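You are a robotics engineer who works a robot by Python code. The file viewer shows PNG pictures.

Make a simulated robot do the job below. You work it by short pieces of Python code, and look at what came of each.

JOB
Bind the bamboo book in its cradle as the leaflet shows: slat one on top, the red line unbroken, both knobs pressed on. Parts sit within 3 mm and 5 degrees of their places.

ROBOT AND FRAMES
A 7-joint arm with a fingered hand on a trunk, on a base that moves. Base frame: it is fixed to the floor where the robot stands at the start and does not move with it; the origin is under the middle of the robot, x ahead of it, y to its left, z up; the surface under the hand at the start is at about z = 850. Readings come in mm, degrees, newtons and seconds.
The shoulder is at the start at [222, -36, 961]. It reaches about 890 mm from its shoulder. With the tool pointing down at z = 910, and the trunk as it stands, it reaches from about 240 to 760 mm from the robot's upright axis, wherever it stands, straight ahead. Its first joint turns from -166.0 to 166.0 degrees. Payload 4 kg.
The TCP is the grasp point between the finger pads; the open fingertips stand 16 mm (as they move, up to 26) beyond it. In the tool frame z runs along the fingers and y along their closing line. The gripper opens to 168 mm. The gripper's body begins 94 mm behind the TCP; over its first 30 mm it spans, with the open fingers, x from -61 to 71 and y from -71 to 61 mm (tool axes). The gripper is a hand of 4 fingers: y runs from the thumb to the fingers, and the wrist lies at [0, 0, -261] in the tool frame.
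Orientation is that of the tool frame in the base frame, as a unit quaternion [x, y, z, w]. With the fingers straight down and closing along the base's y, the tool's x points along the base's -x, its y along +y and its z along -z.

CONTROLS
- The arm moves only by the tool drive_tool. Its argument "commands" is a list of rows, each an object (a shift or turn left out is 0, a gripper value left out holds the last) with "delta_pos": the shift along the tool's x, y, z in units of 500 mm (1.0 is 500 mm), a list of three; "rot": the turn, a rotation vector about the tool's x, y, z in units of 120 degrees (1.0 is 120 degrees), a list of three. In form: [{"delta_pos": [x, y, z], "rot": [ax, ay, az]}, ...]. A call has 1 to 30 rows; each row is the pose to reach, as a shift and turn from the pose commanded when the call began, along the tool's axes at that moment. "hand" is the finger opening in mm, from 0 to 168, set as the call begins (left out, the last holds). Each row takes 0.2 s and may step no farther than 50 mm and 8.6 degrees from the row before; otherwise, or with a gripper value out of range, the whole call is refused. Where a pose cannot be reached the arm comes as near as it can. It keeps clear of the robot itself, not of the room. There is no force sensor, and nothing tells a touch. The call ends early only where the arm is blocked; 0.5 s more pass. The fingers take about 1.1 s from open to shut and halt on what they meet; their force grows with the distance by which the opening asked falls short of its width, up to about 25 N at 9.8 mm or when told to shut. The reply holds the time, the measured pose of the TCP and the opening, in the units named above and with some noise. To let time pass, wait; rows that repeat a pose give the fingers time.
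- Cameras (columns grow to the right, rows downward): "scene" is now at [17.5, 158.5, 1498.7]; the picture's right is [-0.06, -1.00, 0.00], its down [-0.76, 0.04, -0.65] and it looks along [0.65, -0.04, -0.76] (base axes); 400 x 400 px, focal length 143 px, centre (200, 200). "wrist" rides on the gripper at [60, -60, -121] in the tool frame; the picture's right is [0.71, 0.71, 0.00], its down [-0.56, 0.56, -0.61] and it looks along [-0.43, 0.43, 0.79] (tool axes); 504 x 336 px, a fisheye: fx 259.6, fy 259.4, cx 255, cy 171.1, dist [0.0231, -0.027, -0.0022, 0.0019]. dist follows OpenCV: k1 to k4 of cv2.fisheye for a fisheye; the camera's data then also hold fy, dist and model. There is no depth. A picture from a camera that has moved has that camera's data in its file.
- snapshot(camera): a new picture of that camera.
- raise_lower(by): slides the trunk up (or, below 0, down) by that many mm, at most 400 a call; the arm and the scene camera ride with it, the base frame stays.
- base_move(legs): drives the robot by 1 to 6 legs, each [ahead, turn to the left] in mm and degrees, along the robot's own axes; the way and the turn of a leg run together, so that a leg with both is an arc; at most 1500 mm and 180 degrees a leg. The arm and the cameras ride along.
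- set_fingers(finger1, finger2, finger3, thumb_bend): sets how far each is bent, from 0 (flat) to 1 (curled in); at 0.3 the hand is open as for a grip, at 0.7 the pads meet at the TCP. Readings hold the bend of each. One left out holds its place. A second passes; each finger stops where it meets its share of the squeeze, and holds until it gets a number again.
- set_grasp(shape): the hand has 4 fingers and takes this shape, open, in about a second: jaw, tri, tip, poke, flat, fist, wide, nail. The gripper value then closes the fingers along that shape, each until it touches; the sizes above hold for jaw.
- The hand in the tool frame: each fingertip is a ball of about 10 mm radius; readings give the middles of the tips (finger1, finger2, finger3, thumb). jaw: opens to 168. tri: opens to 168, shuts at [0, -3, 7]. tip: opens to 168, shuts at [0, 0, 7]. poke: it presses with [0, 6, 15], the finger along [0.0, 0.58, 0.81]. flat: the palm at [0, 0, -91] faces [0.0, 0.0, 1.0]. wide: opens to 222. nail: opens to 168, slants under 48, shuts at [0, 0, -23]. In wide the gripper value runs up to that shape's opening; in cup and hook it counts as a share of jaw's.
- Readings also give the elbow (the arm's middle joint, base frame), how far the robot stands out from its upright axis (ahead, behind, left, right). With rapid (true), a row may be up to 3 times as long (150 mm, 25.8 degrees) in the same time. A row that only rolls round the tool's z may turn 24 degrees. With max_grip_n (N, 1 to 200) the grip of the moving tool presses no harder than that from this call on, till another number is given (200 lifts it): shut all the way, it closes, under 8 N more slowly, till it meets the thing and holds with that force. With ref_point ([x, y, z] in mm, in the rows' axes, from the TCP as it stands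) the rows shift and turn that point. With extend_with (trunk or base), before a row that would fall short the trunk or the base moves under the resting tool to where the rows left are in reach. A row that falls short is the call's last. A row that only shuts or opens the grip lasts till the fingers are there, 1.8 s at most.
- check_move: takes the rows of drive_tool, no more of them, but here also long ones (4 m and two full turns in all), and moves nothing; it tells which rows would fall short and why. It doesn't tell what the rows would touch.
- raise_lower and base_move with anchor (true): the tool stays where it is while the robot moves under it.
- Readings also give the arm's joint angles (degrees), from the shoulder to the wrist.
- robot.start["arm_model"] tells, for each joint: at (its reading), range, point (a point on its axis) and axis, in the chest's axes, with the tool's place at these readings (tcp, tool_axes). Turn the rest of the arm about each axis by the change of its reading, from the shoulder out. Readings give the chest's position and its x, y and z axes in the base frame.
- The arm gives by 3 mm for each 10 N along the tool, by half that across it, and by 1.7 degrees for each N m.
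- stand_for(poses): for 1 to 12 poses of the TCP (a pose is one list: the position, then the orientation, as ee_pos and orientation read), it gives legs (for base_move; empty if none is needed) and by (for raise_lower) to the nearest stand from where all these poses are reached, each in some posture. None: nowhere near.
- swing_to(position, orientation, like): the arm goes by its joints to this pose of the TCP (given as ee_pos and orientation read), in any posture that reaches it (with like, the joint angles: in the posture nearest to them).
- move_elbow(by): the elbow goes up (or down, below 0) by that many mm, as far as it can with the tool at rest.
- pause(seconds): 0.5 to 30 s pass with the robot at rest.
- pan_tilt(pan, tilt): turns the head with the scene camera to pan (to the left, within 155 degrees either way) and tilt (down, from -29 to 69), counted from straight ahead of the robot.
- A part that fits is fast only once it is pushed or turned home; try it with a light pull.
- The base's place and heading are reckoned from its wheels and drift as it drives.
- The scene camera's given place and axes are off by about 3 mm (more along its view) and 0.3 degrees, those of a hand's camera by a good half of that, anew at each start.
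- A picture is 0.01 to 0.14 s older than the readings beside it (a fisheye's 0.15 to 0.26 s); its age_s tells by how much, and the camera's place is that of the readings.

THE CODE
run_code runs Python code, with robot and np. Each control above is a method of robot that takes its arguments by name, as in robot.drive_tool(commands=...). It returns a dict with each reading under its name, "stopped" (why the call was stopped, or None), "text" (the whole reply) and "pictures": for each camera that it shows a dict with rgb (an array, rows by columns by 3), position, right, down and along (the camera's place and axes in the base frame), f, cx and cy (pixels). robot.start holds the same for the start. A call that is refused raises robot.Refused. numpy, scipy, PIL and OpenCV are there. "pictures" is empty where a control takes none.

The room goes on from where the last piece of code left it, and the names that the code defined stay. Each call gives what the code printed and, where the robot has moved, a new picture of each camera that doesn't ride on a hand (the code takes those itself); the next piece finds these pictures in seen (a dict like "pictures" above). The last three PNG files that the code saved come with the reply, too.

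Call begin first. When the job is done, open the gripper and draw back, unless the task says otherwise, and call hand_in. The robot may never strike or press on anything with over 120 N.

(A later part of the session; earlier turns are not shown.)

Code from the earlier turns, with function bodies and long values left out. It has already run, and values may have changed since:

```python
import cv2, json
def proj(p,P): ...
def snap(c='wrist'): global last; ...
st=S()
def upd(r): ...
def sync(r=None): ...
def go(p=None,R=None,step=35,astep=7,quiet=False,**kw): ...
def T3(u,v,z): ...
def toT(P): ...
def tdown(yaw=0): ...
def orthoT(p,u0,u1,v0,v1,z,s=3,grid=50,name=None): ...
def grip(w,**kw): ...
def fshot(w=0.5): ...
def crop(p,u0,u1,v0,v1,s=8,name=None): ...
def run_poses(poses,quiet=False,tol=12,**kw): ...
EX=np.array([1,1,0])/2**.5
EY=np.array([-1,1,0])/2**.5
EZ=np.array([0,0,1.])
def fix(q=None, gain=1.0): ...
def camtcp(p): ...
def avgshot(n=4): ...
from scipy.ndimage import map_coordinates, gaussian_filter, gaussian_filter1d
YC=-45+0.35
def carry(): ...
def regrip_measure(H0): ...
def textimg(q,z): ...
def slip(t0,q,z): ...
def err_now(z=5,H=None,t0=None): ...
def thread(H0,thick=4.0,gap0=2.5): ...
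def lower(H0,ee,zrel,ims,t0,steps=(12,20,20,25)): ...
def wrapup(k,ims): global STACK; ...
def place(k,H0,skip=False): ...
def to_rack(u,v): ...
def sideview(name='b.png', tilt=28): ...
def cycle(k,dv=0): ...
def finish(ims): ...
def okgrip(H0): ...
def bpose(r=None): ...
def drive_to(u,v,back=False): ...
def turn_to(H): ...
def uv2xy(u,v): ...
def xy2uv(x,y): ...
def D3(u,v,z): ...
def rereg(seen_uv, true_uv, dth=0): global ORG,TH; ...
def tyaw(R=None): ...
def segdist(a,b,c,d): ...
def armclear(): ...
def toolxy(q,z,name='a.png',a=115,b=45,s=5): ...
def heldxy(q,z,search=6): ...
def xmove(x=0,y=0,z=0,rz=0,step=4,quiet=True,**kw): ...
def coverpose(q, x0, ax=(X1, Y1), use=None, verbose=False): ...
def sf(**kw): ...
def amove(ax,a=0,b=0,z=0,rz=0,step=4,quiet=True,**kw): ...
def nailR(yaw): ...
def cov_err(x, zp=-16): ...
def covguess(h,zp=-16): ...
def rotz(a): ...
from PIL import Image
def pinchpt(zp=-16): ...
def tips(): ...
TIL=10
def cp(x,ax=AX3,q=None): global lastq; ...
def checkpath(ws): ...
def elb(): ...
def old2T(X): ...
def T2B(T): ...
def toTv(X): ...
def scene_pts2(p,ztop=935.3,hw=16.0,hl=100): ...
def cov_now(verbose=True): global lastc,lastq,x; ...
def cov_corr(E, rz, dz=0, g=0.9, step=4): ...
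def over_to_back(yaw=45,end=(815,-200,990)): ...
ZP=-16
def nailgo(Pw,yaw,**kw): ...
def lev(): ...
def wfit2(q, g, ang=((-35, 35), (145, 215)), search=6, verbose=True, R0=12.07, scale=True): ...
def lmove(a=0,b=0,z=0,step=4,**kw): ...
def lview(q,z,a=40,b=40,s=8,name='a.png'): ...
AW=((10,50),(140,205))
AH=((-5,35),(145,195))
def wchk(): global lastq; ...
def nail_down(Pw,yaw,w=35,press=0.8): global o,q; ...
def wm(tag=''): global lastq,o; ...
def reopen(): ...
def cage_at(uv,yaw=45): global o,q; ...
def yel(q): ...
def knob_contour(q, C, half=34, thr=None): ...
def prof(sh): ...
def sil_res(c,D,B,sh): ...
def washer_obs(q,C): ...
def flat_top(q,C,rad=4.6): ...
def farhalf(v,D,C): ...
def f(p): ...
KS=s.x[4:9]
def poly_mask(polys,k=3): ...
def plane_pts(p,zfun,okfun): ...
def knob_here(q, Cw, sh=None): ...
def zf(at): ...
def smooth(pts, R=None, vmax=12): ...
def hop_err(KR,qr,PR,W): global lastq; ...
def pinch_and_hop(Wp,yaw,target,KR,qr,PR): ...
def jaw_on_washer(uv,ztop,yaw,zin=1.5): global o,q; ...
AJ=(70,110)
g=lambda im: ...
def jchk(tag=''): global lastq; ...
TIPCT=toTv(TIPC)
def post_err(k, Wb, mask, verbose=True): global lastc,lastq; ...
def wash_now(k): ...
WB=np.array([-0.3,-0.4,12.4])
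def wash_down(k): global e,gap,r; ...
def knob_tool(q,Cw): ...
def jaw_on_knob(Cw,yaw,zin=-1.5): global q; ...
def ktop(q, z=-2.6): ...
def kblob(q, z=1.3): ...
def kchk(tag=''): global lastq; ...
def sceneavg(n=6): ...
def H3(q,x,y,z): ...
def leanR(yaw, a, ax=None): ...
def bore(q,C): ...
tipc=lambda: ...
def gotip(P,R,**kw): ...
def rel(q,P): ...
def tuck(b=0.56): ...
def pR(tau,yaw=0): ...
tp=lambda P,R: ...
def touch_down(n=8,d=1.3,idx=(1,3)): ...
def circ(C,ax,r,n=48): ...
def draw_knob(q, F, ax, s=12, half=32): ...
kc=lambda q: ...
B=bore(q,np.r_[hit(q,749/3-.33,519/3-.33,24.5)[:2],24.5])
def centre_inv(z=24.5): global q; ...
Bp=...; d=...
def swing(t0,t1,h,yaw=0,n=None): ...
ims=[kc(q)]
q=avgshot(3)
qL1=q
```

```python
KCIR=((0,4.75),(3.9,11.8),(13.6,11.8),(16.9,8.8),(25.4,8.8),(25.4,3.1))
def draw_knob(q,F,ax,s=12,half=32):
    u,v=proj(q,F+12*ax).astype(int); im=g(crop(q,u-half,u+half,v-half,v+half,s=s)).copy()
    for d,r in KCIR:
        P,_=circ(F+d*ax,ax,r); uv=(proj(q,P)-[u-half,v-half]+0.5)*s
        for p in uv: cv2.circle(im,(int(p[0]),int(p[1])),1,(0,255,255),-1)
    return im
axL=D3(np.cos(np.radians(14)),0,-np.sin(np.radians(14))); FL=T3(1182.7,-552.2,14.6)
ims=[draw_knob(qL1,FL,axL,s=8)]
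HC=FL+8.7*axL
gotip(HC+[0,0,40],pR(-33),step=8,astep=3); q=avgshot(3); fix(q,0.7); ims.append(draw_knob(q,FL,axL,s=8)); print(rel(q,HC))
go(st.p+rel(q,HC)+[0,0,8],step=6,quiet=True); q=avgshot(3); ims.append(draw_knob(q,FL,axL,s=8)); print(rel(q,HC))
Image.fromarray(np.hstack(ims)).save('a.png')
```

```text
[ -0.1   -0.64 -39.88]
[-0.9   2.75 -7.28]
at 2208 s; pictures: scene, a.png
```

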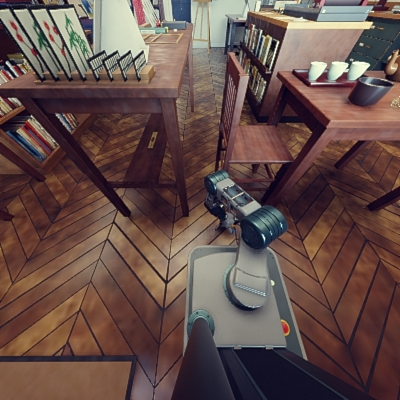

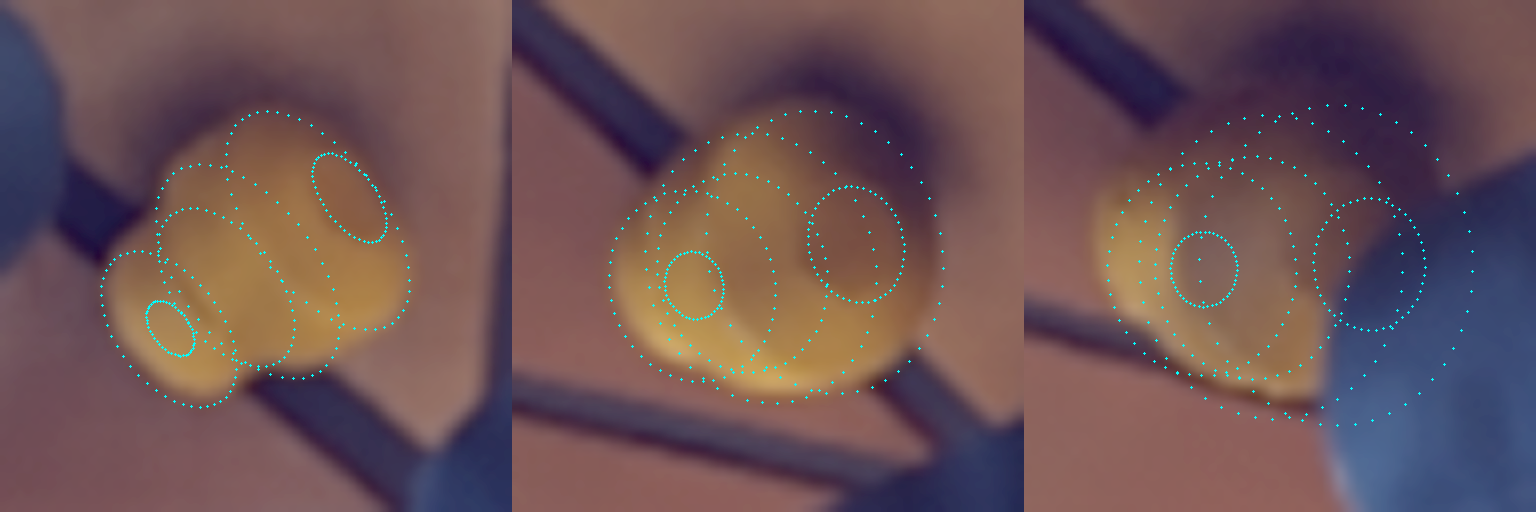

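```python
sf(finger2=0.615,thumb_bend=0.615)
go(st.p+[0,0.5,-7.0],step=2,quiet=True); q=fshot(); print(rel(q,HC),tipc()[2]); ims=[kc(q)]
sf(finger2=0.645,thumb_bend=0.645); sf(finger2=0.665,thumb_bend=0.665); upd(robot.pause(seconds=0.7)); tips(); q=fshot(); ims.append(kc(q))
for k in range(2):
    go(st.p+[0,0,3],step=2,quiet=True); q=fshot(); tips(); ims.append(kc(q))
Image.fromarray(np.hstack(ims)).save('a.png')
```

```text
{'finger2': 0.615, 'thumb_bend': 0.615} fingers 33.7 [0.73, 0.61, 0.73, 0.61] [[21.6, 0.5, -27.1], [0.1, 29.8, 6.0], [-21.0, 0.4, -25.4], [0.1, -29.6, 7.8]]
[ 0.2  -1.24 -0.78] 13.739833190968502
{'finger2': 0.645, 'thumb_bend': 0.645} fingers 30.5 [0.73, 0.64, 0.73, 0.64] [[21.6, 0.5, -27.1], [-0.2, 21.7, 7.3], [-21.0, 0.4, -25.4], [-0.3, -21.7, 6.7]]
{'finger2': 0.665, 'thumb_bend': 0.665} fingers 28.4 [0.73, 0.65, 0.73, 0.66] [[21.6, 0.5, -27.1], [0.2, 19.6, 7.8], [-21.0, 0.4, -25.4], [-0.5, -18.2, 7.3]]
  w 27.8 bend [0.73, 0.65, 0.73, 0.65] [[21.6, 0.5, -27.1], [0.2, 19.6, 7.8], [-21.0, 0.4, -25.4], [-0.3, -18.3, 6.7]] dz meas-cmd 0.7
  w 27.1 bend [0.73, 0.64, 0.73, 0.65] [[21.6, 0.5, -27.1], [0.2, 19.6, 7.8], [-21.0, 0.4, -25.4], [0.6, -17.5, 5.0]] dz meas-cmd -0.4
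  w 27.1 bend [0.73, 0.64, 0.73, 0.65] [[21.6, 0.5, -27.1], [0.2, 19.6, 7.8], [-21.0, 0.4, -25.4], [0.6, -17.5, 5.0]] dz meas-cmd 0.4
at 2216 s; pictures: scene, a.png
```

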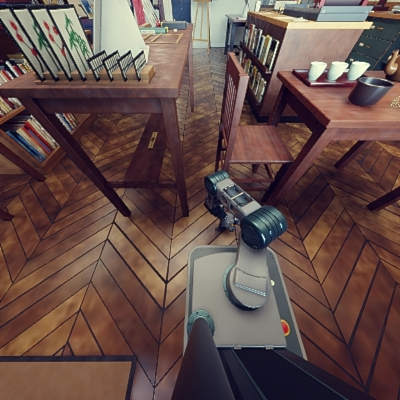

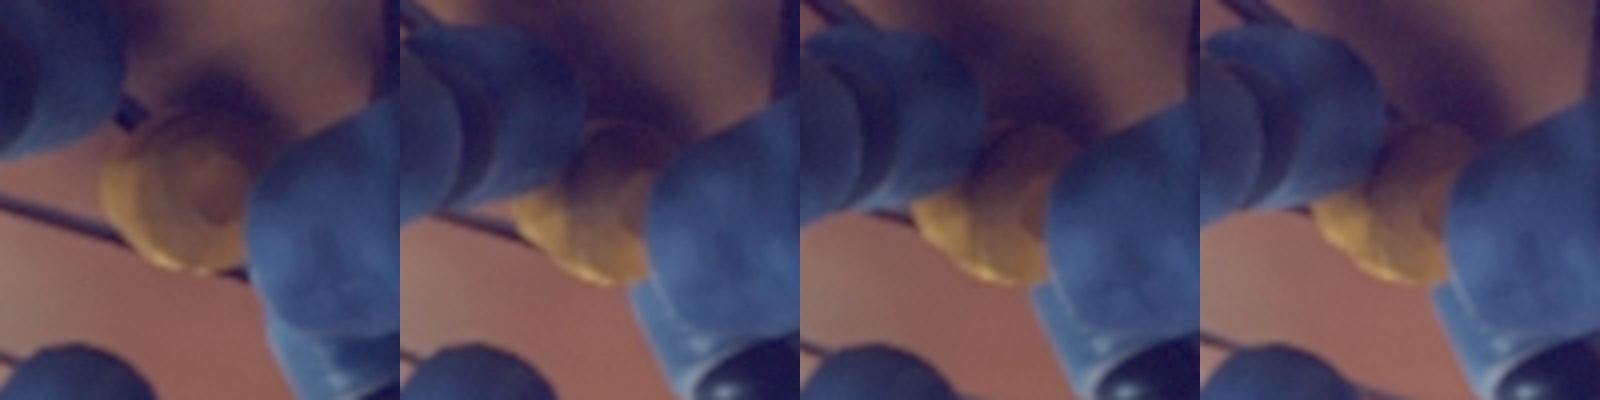

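```python
ims=[]
go(st.p+[0,0,24-tipc()[2]],step=2,quiet=True)
for a,b in((-33,-5),(-5,22),(22,40)):
    swing(a,b,24.5); q=fshot(); ims.append(kc(q)); tips(); print(elb(),toT(camtcp(q)+q['R'].apply([0,0,6.5])))
Image.fromarray(np.hstack(ims)).save('a.png')
q=avgshot(3); Pp=camtcp(q)+q['R'].apply([0,0.8,6.5]); Image.fromarray(draw_knob(q,Pp+[0,0,8.7],np.array([0,0,-1.]),s=10)).save('b.png')
```

```text
w 27.0 bend [0.73, 0.64, 0.73, 0.65] [[21.6, 0.5, -27.1], [0.2, 19.6, 7.8], [-21.0, 0.4, -25.4], [0.6, -17.5, 5.0]] dz meas-cmd 0.3
[1163. -565.  577.] [1192.47 -552.89   24.93]
  w 27.0 bend [0.73, 0.64, 0.73, 0.65] [[21.6, 0.5, -27.1], [0.2, 19.6, 7.8], [-21.0, 0.4, -25.4], [0.6, -17.5, 5.0]] dz meas-cmd 0.4
[1308. -598.  554.] [1191.74 -552.92   24.62]
  w 27.0 bend [0.73, 0.64, 0.73, 0.65] [[21.6, 0.5, -27.1], [0.2, 19.6, 7.8], [-21.0, 0.4, -25.4], [0.6, -17.5, 5.0]] dz meas-cmd -0.4
[1369. -637.  494.] [1193.01 -553.65   24.32]
at 2226 s; pictures: scene, a.png, b.png
```

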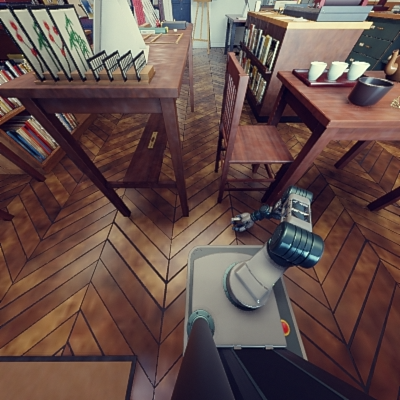

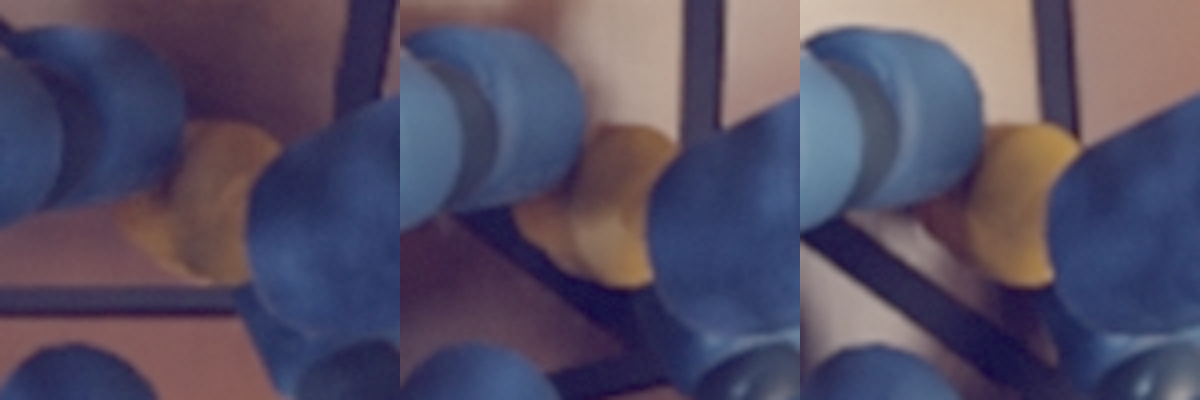

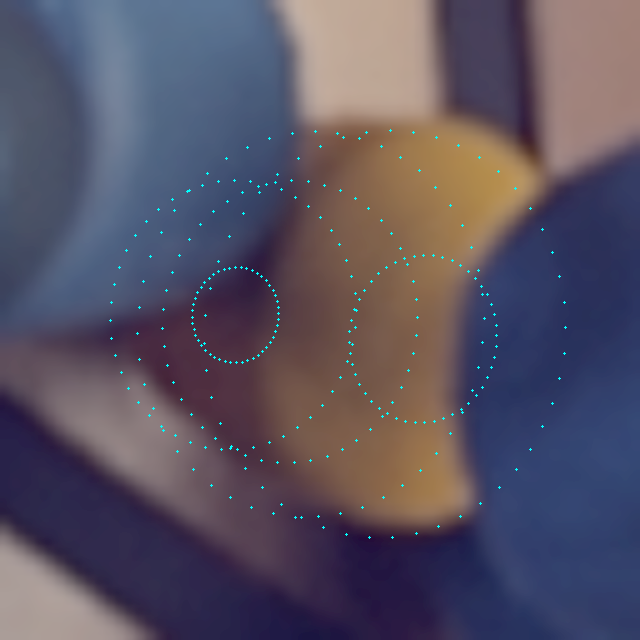

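```python
go(st.p+[0,0,-6.3],step=2,quiet=True); q=fshot(); ims=[kc(q)]; tips()
sf(finger2=0.62,thumb_bend=0.62); upd(robot.pause(seconds=1)); q=fshot(); ims.append(kc(q)); Image.fromarray(np.hstack(ims)).save('b.png')
sf(finger2=0.57,thumb_bend=0.57)
go(st.p+[0,0,55],step=8,quiet=True); swing(40,0,80); go(T3(1192,-553,85),tdown(45),step=8,astep=6,quiet=True); upd(robot.set_grasp(shape='jaw')); grip(60)
q=avgshot(3); fix(q,0.7); Image.fromarray(g(q['rgb'])).resize((1512,1008),Image.LANCZOS).save('w.png')
```

```text
w 27.0 bend [0.73, 0.64, 0.73, 0.65] [[21.6, 0.5, -27.1], [0.2, 19.6, 7.8], [-21.0, 0.4, -25.4], [0.6, -17.5, 5.0]] dz meas-cmd 0.3
{'finger2': 0.62, 'thumb_bend': 0.62} fingers 32.4 [0.73, 0.62, 0.73, 0.61] [[21.6, 0.5, -27.1], [0.4, 25.7, 7.1], [-21.0, 0.4, -25.4], [0.4, -26.8, 6.3]]
{'finger2': 0.57, 'thumb_bend': 0.57} fingers 39.8 [0.73, 0.56, 0.73, 0.56] [[21.6, 0.5, -27.1], [0.1, 38.8, 6.9], [-21.0, 0.4, -25.4], [-0.4, -38.1, 5.7]]
at 2242 s; pictures: scene, b.png, w.png
```

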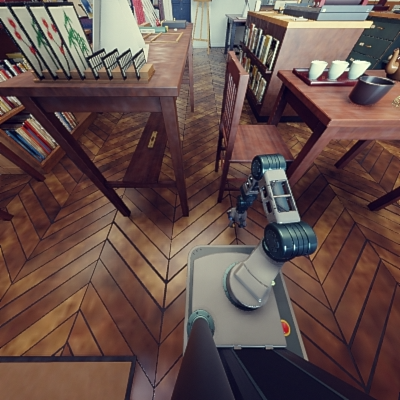

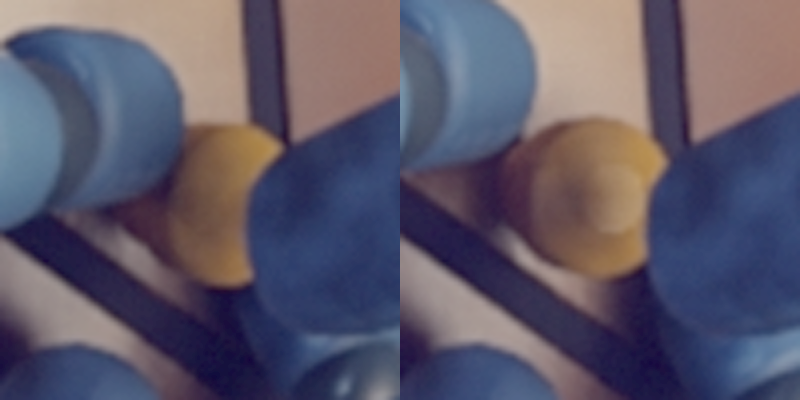

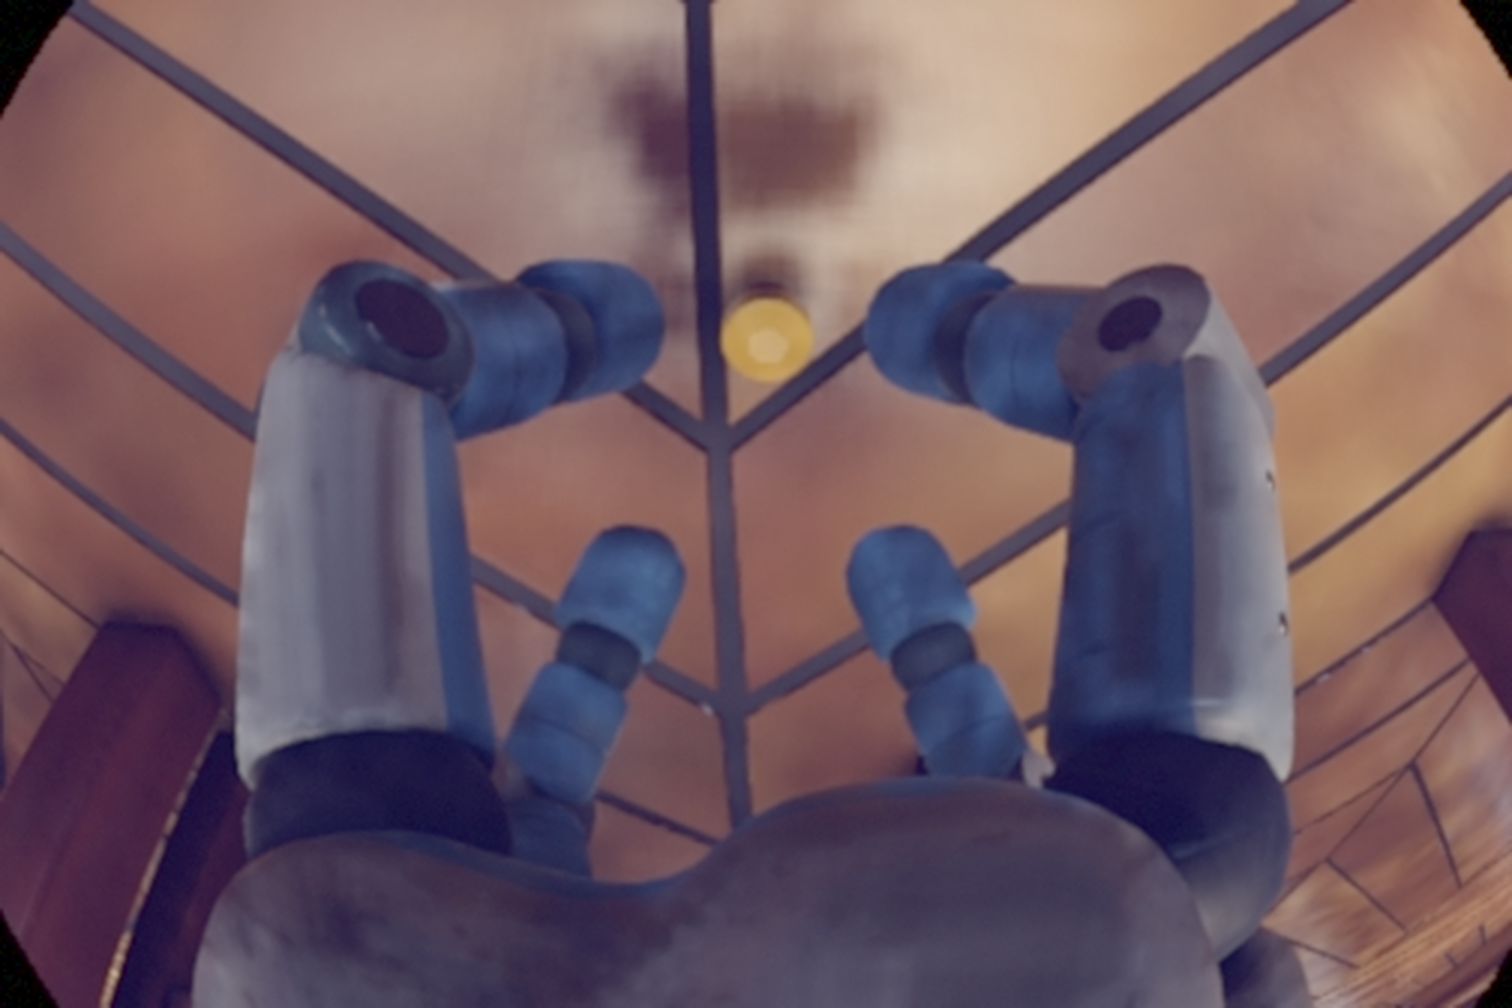

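```python
def sfa(b): r=robot.set_fingers(finger1=b,finger2=b,finger3=b,thumb_bend=b); upd(r)
def kfind(q,Cw):
    # foot of an upright knob from the head's well-lit top, at the given foot height
    z=Cw[2]+21.5; t=toT(Cw); im=orthoT(q,t[0]-22,t[0]+22,t[1]-22,t[1]+22,z,s=6,grid=0).astype(float)
    G=im[...,0]+im[...,1]-1.2*im[...,2]; best=None; an=np.arange(72)*np.pi/36; a0=toT(Cw)[:2]-toT(q['position'])[:2]; a0/=np.linalg.norm(a0)
    D=np.stack([np.cos(an),np.sin(an)],1); D=D[D@a0>-0.35]
    C=np.zeros(2)
    for stp,n in((1,9),(0.2,6)):
        cand=np.array([C+[a*stp,b*stp] for a in range(-n,n+1) for b in range(-n,n+1)])
        def S(r): P=cand[:,None]+r*D[None]; return map_coordinates(G,[(22-P[...,0])*6,(22-P[...,1])*6],order=1,mode='nearest')
        sc=np.sqrt(np.clip(S(11.1)-S(12.5),0,None)).mean(1); C=cand[sc.argmax()]
    return T3(t[0]+C[0],t[1]+C[1],Cw[2])
KF=kfind(q,T3(1191,-552,0)); print(toT(KF)); grip(44)
for h in (42,24,13.2,13.2):
    d=rel(q,KF)+[0,0,h]
    if h<14 and np.abs(d).max()<0.9: break
    go(st.p+d,step=5,quiet=True); q=fshot(); KF=kfind(q,KF); print(toT(KF),rel(q,KF))
ims=[kc(q)]; sfa(0.635); sfa(0.665); upd(robot.pause(seconds=0.7)); tips(); q=fshot(); ims.append(kc(q)); print(kblob(q,-3))
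for k in range(2):
    go(st.p+[0,0,3],step=2,quiet=True); q=fshot(); tips(); ims.append(kc(q)); print(kblob(q,-3))
Image.fromarray(np.hstack(ims)).save('a.png')
```

```text
[1191.6 -553.     0. ]
[1191.6 -553.2    0. ] [  0.11   0.41 -43.98]
[1191.2 -553.8    0. ] [  1.46  -0.05 -24.18]
[1191.6 -553.8    0. ] [ -0.86  -0.76 -12.58]
  w 11.3 bend [0.65, 0.65, 0.65, 0.65] [[18.8, -0.1, 8.6], [0.1, 19.4, 8.1], [-19.3, 0.2, 6.5], [0.2, -18.5, 5.5]] dz meas-cmd 0.9
[0.85 0.69 9.04]
  w 11.3 bend [0.65, 0.65, 0.65, 0.65] [[18.8, -0.1, 8.6], [0.1, 19.4, 8.1], [-19.3, 0.2, 6.5], [0.2, -18.5, 5.5]] dz meas-cmd 0.1
[0.82 0.21 8.74]
  w 11.3 bend [0.65, 0.65, 0.65, 0.65] [[18.8, -0.1, 8.6], [0.1, 19.4, 8.1], [-19.3, 0.2, 6.5], [0.2, -18.5, 5.5]] dz meas-cmd 1.3
[0.56 0.47 9.37]
at 2255 s; pictures: scene, a.png
```

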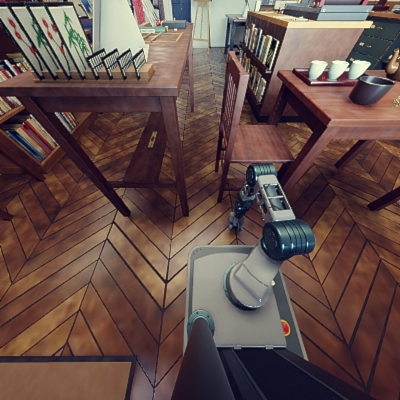

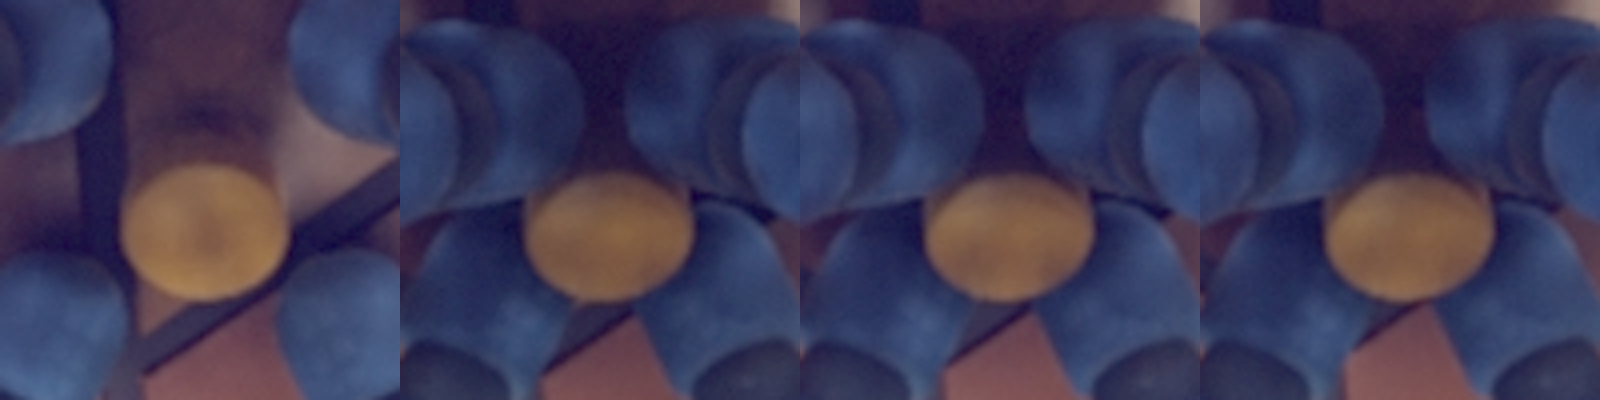

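```python
import inspect, linecache
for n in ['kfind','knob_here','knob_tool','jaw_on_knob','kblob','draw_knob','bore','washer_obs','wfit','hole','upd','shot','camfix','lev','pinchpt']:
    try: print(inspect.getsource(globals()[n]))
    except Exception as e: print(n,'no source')
print(EX,EY,EZ,ZP,TIL,KS,AJ,AW,AH,WB,YC,TIPCT)
q=avgshot(3); Image.fromarray(g(cv2.resize(q['rgb'],None,fx=2,fy=2,interpolation=cv2.INTER_CUBIC))).save('a.png'); Image.fromarray(kc(q)).save('b.png'); tips(); print(toT(st.p),toT(st.mp))
```

```text
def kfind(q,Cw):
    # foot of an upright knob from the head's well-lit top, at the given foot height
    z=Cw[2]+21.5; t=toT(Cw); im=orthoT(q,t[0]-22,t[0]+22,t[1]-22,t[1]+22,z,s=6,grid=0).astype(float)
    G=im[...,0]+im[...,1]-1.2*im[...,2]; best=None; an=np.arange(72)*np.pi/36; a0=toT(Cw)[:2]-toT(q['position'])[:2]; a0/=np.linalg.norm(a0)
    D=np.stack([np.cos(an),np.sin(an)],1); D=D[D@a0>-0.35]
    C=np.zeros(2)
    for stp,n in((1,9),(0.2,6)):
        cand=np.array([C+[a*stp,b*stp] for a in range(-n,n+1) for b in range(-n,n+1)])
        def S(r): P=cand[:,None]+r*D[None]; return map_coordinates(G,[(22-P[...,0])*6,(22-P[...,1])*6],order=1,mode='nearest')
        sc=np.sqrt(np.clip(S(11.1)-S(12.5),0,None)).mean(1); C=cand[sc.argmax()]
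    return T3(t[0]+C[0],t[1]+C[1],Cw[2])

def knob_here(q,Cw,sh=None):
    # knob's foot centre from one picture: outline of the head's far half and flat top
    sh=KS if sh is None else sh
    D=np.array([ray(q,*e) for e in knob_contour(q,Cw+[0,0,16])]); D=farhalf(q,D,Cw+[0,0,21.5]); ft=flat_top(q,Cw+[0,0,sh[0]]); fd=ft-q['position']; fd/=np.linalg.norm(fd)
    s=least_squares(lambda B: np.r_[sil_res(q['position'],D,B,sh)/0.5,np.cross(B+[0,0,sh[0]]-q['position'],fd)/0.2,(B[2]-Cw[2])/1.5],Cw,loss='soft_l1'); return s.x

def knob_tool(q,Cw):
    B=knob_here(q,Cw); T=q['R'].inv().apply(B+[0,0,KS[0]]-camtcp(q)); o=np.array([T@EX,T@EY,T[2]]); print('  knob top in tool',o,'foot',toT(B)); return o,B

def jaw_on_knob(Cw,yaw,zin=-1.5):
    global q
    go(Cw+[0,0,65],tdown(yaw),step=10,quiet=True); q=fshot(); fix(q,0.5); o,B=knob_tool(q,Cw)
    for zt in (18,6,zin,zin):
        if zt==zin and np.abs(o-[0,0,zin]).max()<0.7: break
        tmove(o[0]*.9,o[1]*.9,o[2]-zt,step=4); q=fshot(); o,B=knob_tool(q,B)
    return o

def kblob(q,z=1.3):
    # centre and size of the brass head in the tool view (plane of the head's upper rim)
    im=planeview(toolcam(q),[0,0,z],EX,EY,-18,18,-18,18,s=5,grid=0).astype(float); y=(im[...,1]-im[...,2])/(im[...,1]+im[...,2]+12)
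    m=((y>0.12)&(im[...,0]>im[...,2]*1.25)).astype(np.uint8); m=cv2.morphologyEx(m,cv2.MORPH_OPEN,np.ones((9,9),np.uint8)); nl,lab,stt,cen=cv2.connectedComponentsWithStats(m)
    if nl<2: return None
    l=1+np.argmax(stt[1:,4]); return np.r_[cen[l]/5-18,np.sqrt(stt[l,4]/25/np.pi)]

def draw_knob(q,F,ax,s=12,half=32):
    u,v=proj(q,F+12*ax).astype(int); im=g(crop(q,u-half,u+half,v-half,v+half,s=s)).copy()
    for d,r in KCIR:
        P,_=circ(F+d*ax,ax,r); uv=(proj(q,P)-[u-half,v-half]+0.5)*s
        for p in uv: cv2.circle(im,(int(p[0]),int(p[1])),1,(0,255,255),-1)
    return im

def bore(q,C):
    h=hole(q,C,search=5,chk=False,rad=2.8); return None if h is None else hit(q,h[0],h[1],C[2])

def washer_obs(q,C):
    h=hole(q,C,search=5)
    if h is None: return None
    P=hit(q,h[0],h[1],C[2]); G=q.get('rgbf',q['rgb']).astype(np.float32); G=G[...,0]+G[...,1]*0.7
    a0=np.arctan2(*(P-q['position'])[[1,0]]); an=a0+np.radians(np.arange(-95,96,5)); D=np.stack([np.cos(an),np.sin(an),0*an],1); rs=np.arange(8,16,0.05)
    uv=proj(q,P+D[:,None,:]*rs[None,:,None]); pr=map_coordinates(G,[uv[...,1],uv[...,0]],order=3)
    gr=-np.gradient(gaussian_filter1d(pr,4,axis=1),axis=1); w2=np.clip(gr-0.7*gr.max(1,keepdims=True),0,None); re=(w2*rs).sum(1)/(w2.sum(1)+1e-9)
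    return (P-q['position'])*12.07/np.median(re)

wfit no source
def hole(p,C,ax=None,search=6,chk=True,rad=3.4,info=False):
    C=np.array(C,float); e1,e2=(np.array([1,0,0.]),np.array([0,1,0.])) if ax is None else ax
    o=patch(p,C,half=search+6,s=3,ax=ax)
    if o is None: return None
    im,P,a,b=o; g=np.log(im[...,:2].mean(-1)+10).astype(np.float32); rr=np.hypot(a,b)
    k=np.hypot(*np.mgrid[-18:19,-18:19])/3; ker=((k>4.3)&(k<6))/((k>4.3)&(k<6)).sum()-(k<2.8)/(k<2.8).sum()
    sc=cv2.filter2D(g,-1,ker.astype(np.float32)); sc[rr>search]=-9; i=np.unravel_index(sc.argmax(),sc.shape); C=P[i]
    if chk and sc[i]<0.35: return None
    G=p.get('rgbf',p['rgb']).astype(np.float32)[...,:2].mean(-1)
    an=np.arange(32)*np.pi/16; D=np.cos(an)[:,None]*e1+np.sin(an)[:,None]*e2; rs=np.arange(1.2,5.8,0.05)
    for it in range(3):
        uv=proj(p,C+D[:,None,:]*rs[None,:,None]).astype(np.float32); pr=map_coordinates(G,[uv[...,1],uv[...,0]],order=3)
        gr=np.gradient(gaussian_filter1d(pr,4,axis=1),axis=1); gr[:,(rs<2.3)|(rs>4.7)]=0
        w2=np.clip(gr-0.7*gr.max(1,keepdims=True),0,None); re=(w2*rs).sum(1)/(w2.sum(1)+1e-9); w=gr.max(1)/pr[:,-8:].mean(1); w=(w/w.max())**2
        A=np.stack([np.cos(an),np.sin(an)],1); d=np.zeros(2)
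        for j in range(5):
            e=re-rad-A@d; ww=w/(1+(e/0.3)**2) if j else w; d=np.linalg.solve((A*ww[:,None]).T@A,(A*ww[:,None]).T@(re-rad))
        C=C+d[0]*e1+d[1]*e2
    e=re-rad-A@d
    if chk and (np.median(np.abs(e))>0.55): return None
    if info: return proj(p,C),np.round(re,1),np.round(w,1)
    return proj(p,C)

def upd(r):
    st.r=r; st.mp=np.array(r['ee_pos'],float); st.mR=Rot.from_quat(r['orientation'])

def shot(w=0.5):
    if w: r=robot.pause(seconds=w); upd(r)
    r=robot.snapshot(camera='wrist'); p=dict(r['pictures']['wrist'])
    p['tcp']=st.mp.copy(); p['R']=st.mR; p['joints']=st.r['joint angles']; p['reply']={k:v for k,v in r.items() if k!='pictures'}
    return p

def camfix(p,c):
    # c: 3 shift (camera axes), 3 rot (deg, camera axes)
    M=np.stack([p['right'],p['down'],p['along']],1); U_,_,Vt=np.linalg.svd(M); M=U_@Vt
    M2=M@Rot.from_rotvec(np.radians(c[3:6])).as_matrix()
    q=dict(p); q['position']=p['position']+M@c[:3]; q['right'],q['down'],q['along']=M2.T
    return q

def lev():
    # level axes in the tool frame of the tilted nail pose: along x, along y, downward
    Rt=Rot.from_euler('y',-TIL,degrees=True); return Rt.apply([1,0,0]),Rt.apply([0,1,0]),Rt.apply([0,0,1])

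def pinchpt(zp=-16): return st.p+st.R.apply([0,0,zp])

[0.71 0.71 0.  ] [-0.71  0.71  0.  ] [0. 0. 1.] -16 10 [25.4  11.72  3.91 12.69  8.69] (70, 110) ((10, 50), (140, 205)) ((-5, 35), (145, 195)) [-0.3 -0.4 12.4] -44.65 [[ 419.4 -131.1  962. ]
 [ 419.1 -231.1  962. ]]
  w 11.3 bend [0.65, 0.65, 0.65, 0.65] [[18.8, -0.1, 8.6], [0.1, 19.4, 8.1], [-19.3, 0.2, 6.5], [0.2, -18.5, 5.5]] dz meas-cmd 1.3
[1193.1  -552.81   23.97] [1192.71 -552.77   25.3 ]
at 2255 s; pictures: scene, a.png, b.png
```

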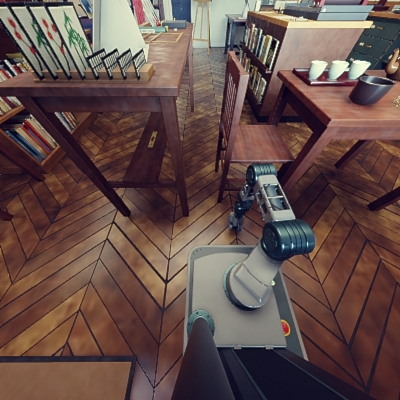

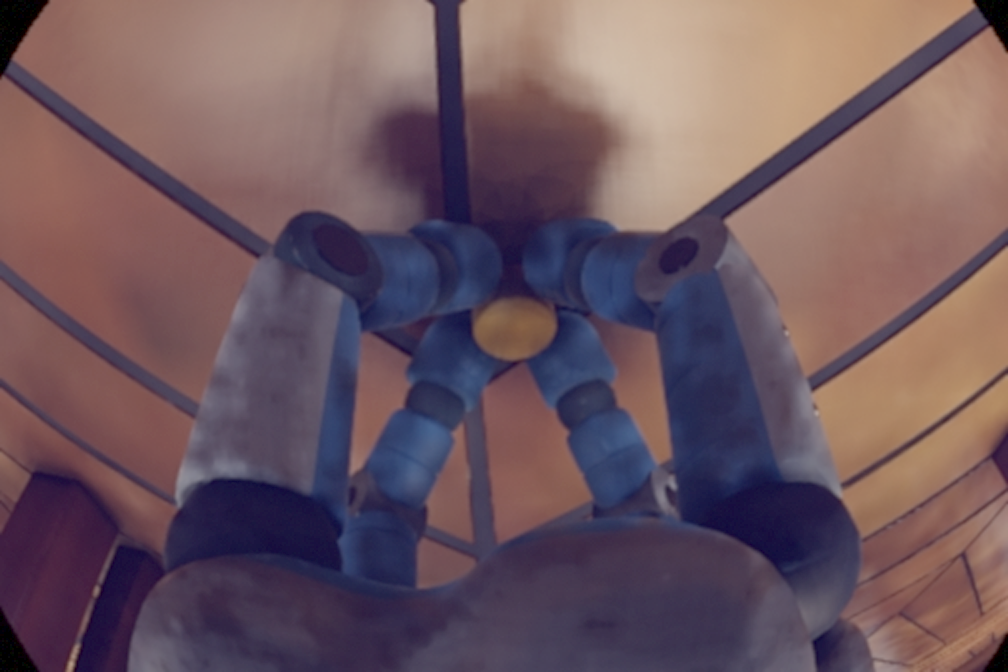

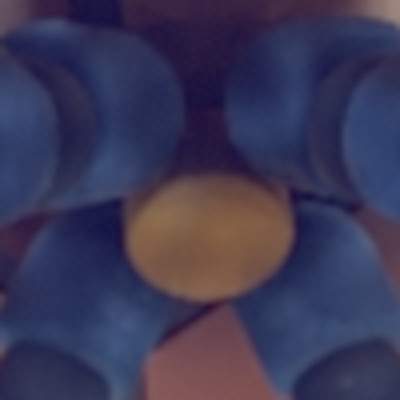

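```python
p0=st.p.copy(); R0=st.R; ims=[kc(fshot())]
def shake(d,n=2):
    ps=[]
    for i in range(n): ps+=[(p0+d,R0),(p0+d,R0),(p0-np.array([d[0],d[1],0]),R0),(p0-np.array([d[0],d[1],0]),R0)]
    ps+=[(p0,R0)]*2
    run_poses(ps,quiet=True); ims.append(kc(fshot())); tips()
shake(D3(10,0,0)); shake(D3(0,10,0)); shake(D3(0,0,8))
Image.fromarray(np.hstack(ims)).save('a.png')
```

```text
w 11.0 bend [0.65, 0.65, 0.65, 0.65] [[18.8, -0.1, 8.6], [0.1, 19.4, 8.1], [-19.3, 0.2, 6.5], [0.2, -18.5, 5.5]] dz meas-cmd 0.6
  w 11.0 bend [0.65, 0.65, 0.65, 0.65] [[18.8, -0.1, 8.6], [0.1, 19.4, 8.1], [-19.3, 0.2, 6.5], [0.2, -18.5, 5.5]] dz meas-cmd 1.9
  w 11.0 bend [0.65, 0.65, 0.65, 0.65] [[18.8, -0.1, 8.6], [0.1, 19.4, 8.1], [-19.3, 0.2, 6.5], [0.2, -18.5, 5.5]] dz meas-cmd 0.6
at 2264 s; pictures: scene, a.png
```

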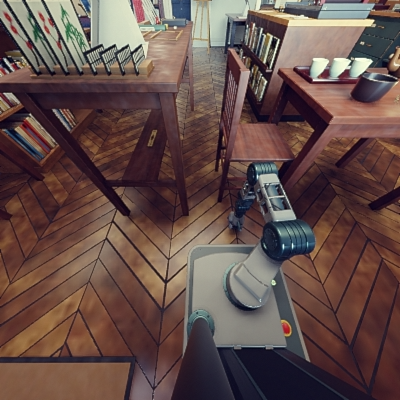

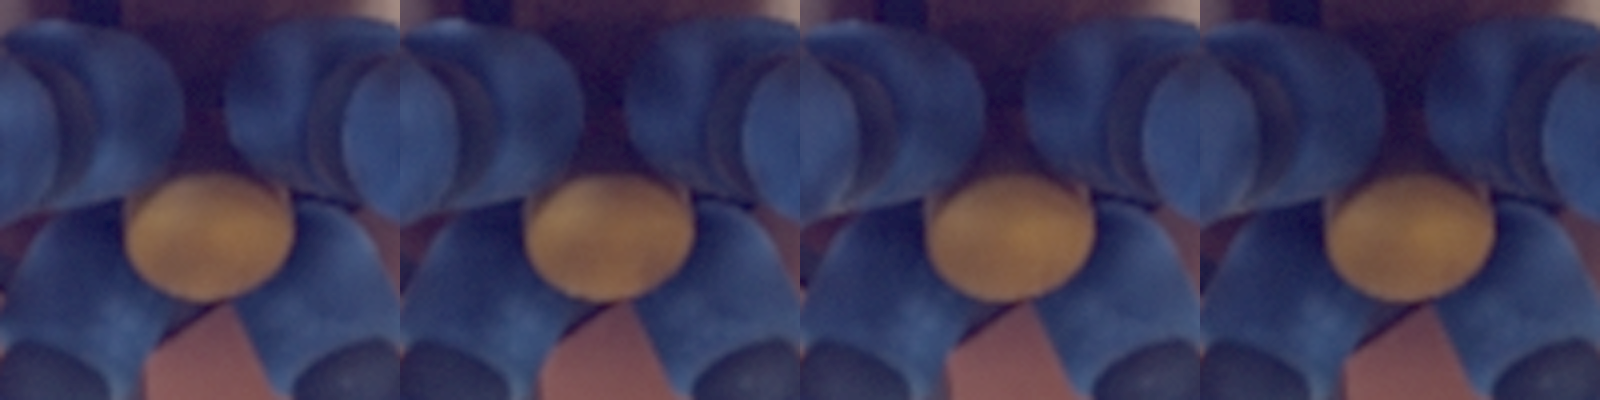

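```python
ims=[]
go(p0+[0,0,4],step=3,quiet=True); p0=st.p.copy()
shake(D3(18,0,0),2); shake(D3(0,-18,0),2); shake(D3(0,0,14),2)
upd(robot.pause(seconds=30)); ims.append(kc(fshot())); tips()
Image.fromarray(np.hstack(ims)).save('a.png'); print(elb(),st.r['joint angles'])
```

```text
w 10.9 bend [0.65, 0.65, 0.65, 0.65] [[18.8, -0.1, 8.6], [0.1, 19.4, 8.1], [-19.3, 0.2, 6.5], [0.2, -18.5, 5.5]] dz meas-cmd 1.9
  w 10.9 bend [0.65, 0.65, 0.65, 0.65] [[18.8, -0.1, 8.6], [0.1, 19.4, 8.1], [-19.3, 0.2, 6.5], [0.2, -18.5, 5.5]] dz meas-cmd 0.6
  w 10.9 bend [0.65, 0.65, 0.65, 0.65] [[18.8, -0.1, 8.6], [0.1, 19.4, 8.1], [-19.3, 0.2, 6.5], [0.2, -18.5, 5.5]] dz meas-cmd 2.0
  w 10.9 bend [0.65, 0.65, 0.65, 0.65] [[18.8, -0.1, 8.6], [0.1, 19.4, 8.1], [-19.3, 0.2, 6.5], [0.2, -18.5, 5.5]] dz meas-cmd 2.0
[1197. -582.  580.] [43.7, -49.4, 72.2, 109.2, -0.2, -1.2, -38.7]
at 2303 s; pictures: scene, a.png
```

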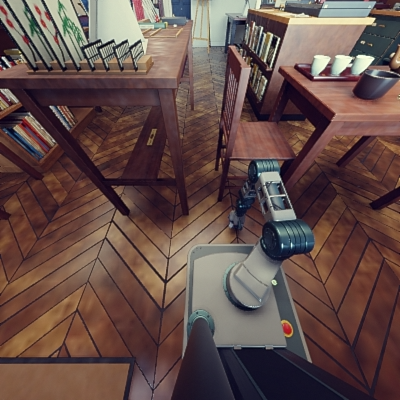

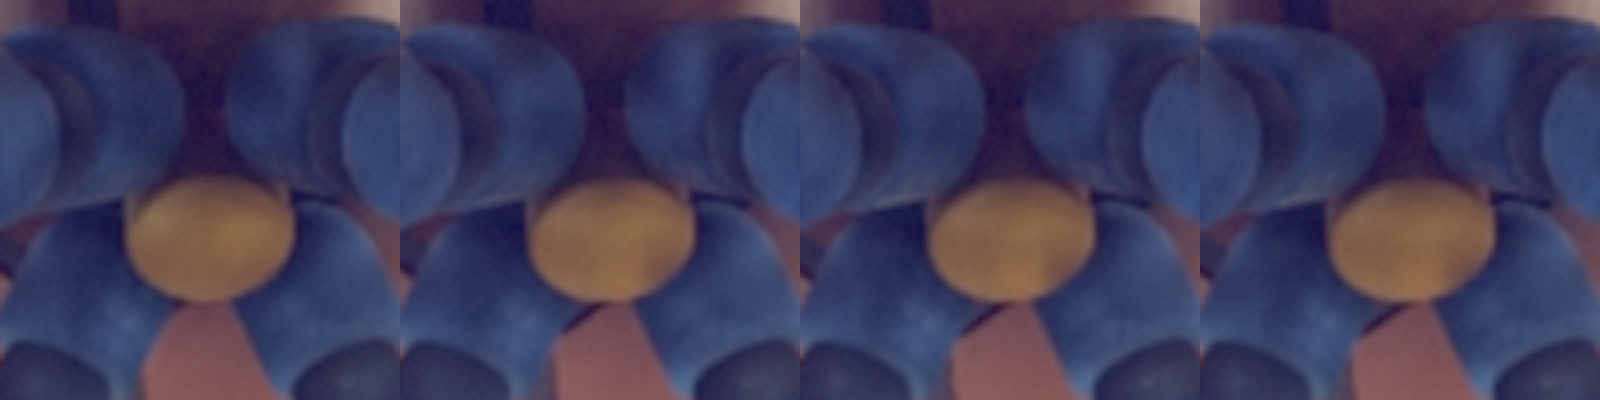

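```python
ims=[]
smooth([st.p+D3(-20,-10,60)],vmax=10); ims.append(kc(fshot()))
r=robot.raise_lower(by=120); sync(r); print(r['stopped'],toT(st.mp)); ims.append(kc(fshot())); tips()
Image.fromarray(np.hstack(ims)).save('a.png'); print(elb(),r['text'][:600])
```

```text
None [1173.68 -563.52  208.6 ]
  w 10.7 bend [0.65, 0.65, 0.65, 0.65] [[18.8, -0.1, 8.6], [0.1, 19.4, 8.1], [-19.3, 0.2, 6.5], [0.3, -17.0, 6.0]] dz meas-cmd -0.2
[1180. -603.  755.] t: 2308.8
ee_pos: [1034.0, -866.7, 208.6]
orientation: [-0.246, 0.969, -0.001, -0.002]
width: 10.7
shape: fingers
bend: [0.65, 0.65, 0.65, 0.65]
fingertips: [[18.8, -0.1, 8.6], [0.1, 19.4, 8.1], [-19.3, 0.2, 6.5], [0.3, -17.0, 6.0]]
joint angles: [41.5, -50.9, 56.6, 122.6, -0.2, 0.9, -35.0]
elbow: [1031.6, -905.0, 753.8]
trunk travel left (down, up): [-135.0, 455.0]
robot x, y, heading: [846.3, -1294.3, 74.0]
stands out: [518.0, 257.0, 267.0, 267.0]
chest position: [846.0, -1289.9, 640.7]
chest axes: [[0.2741, 0.9617, -0.0001], [-0.9617, 0.2741, 0.0], [0.0, 0.0001, 1.0]]
head pan, tilt: [-0.1,
at 2309 s; pictures: scene, a.png
```

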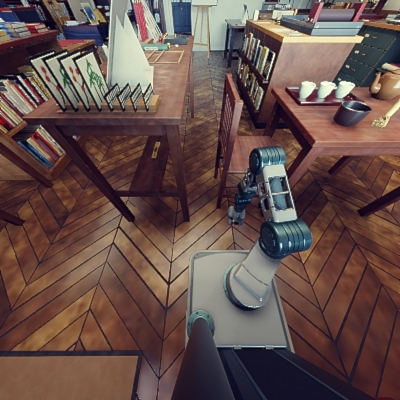

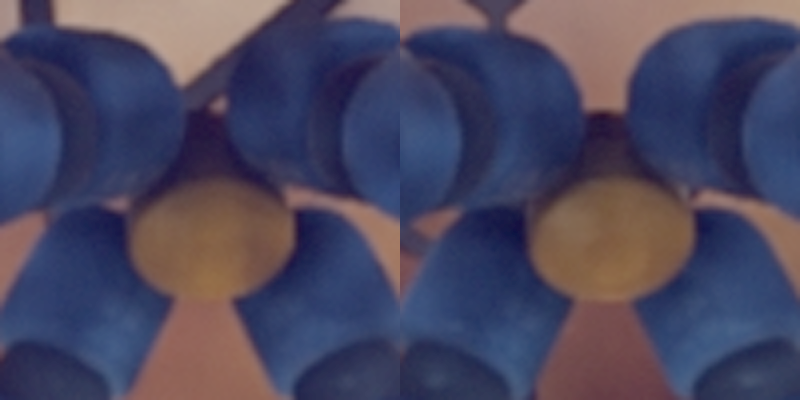

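```python
ims=[]
r=robot.raise_lower(by=400); sync(r); print(r['stopped'],toT(st.mp)); ims.append(kc(fshot(0))); tips()
checkpath([(T3(1140,-610,800),st.R),(T3(1125,-630,1000),st.R),(T3(1120,-635,1150),st.R)])
Image.fromarray(np.hstack(ims)).save('a.png'); print(elb(),st.r['joint angles'],st.r['trunk travel left (down, up)'])
```

```text
None [1173.48 -564.62  606.6 ]
  w 10.7 bend [0.65, 0.65, 0.65, 0.65] [[18.8, -0.1, 8.6], [0.1, 19.4, 8.1], [-19.3, 0.2, 6.5], [0.3, -17.0, 6.0]] dz meas-cmd 0.0
every row is in reach
fingertips at the last pose, as now bent (base frame): [[943.0, -929.0, 1143.0], [950.0, -902.0, 1143.0], [976.0, -911.0, 1144.0], [968.0, -935.0, 1145.0]]
[1180. -601. 1154.] [40.5, -49.6, 56.3, 123.2, -0.2, 0.6, -35.4] [-525.0, 65.0]
at 2318 s; pictures: scene, a.png
```

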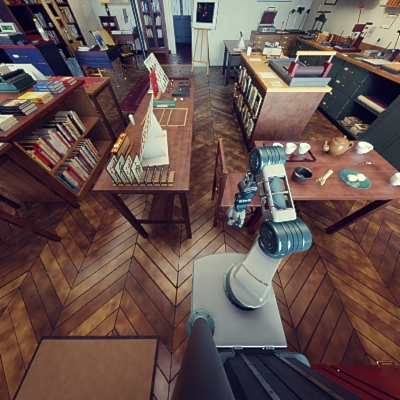

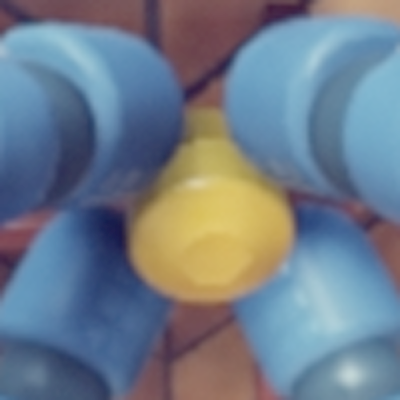

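```python
ims=[]
smooth([T3(1140,-600,800),T3(1125,-615,1000),T3(1120,-620,1130)],vmax=32); ims.append(kc(fshot(0))); tips()
print(elb(),st.r['joint angles'],st.r['stands out'])
r=robot.base_move(legs=[[90,0]]); sync(r); print(bpose(),r['stopped']); ims.append(kc(fshot(0))); tips()
Image.fromarray(np.hstack(ims)).save('a.png'); s=snap('scene'); orthoT(s,-300,1500,-1600,0,0,s=0.6,grid=200,name='b.png');
```

```text
w 10.0 bend [0.65, 0.65, 0.65, 0.65] [[17.8, 0.4, 7.5], [0.1, 19.4, 8.1], [-19.3, 0.2, 6.5], [-0.6, -16.5, 5.6]] dz meas-cmd 1.9
[1235. -872. 1303.] [39.7, -64.4, -16.2, 95.4, 0.3, 100.8, -20.0] [462.0, 257.0, 267.0, 267.0]
(np.float64(1116.0), np.float64(-935.0), np.float64(90.7)) None
  w 10.0 bend [0.65, 0.65, 0.65, 0.65] [[17.8, 0.4, 7.5], [0.1, 19.4, 8.1], [-19.3, 0.2, 6.5], [-0.6, -16.5, 5.6]] dz meas-cmd 0.0
at 2326 s; pictures: scene, a.png, b.png
```

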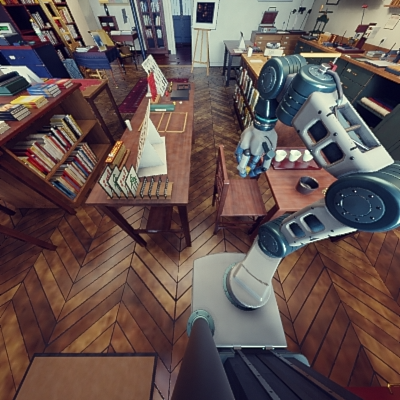

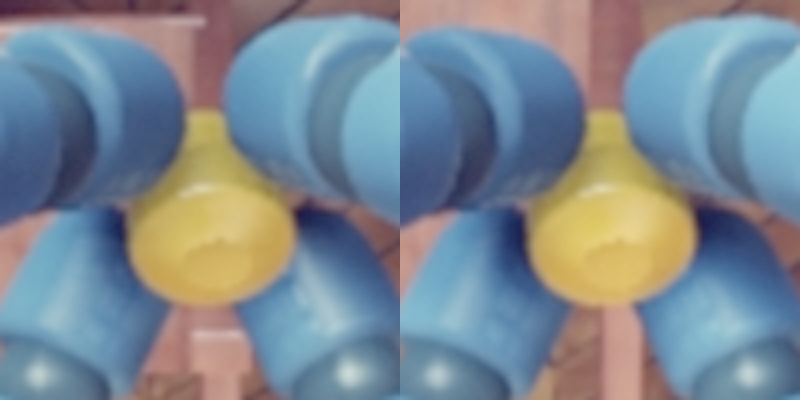

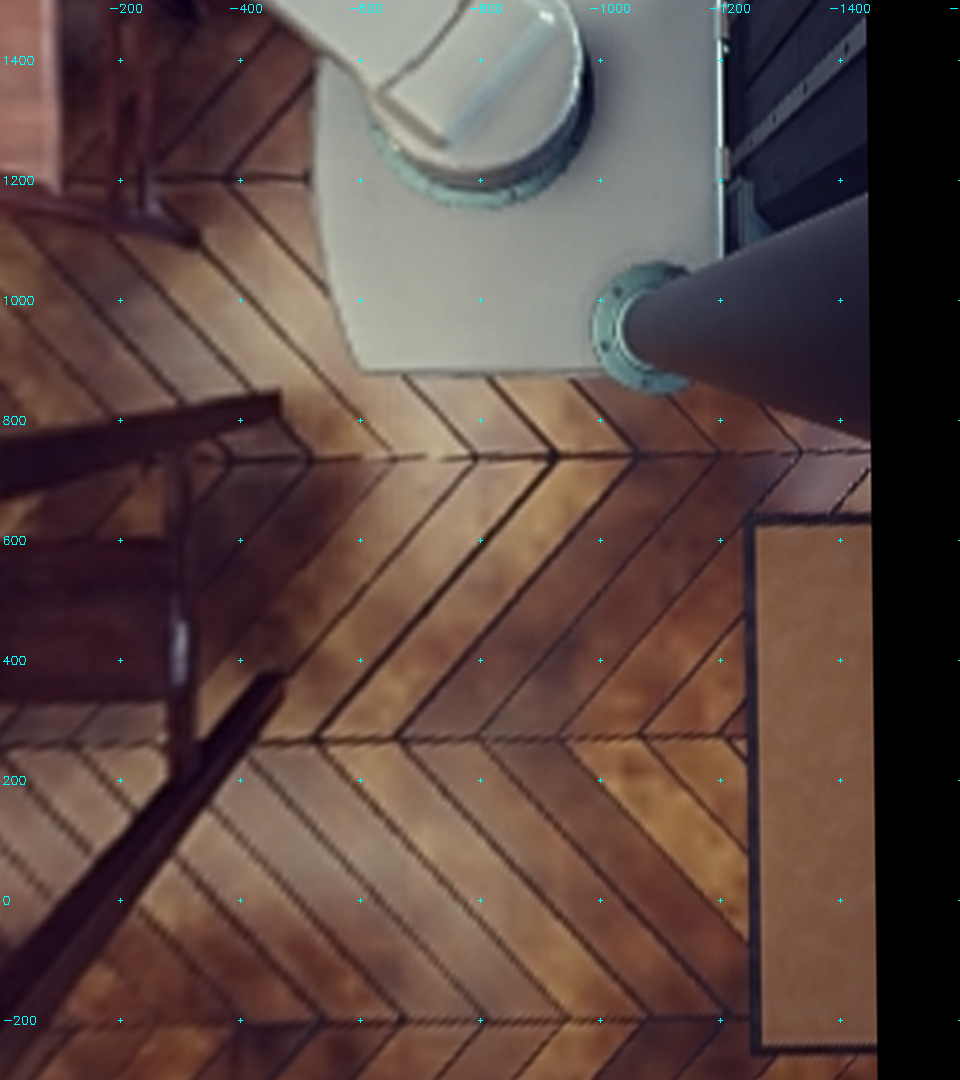

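```python
ims=[]
turn_to(180); ims.append(kc(fshot(0))); tips()
r=robot.base_move(legs=[[640,0]]); sync(r); print(bpose(),r['stopped']); ims.append(kc(fshot(0))); tips()
turn_to(100); ims.append(kc(fshot(0))); tips()
Image.fromarray(np.hstack(ims)).save('a.png'); s=sceneavg(3); orthoT(s,200,1000,-650,200,849,s=1.2,grid=100,name='b.png'); print(toT(st.p))
```

```text
(np.float64(1112.0), np.float64(-930.0), np.float64(177.9)) None
  w 9.9 bend [0.66, 0.65, 0.65, 0.65] [[17.8, 0.4, 7.5], [0.1, 19.4, 8.1], [-19.3, 0.2, 6.5], [-0.6, -16.5, 5.6]] dz meas-cmd 0.0
(np.float64(472.0), np.float64(-915.0), np.float64(179.8)) None
  w 9.9 bend [0.66, 0.65, 0.65, 0.65] [[17.8, 0.4, 7.5], [0.1, 19.4, 8.1], [-19.3, 0.2, 6.5], [-0.6, -16.5, 5.6]] dz meas-cmd 0.0
(np.float64(465.0), np.float64(-914.0), np.float64(101.3)) None
  w 9.8 bend [0.66, 0.65, 0.65, 0.65] [[17.8, 0.4, 7.5], [0.1, 19.4, 8.1], [-19.3, 0.2, 6.5], [-0.6, -16.5, 5.6]] dz meas-cmd 0.0
[ 397.16 -520.11 1129.5 ]
at 2337 s; pictures: scene, a.png, b.png
```

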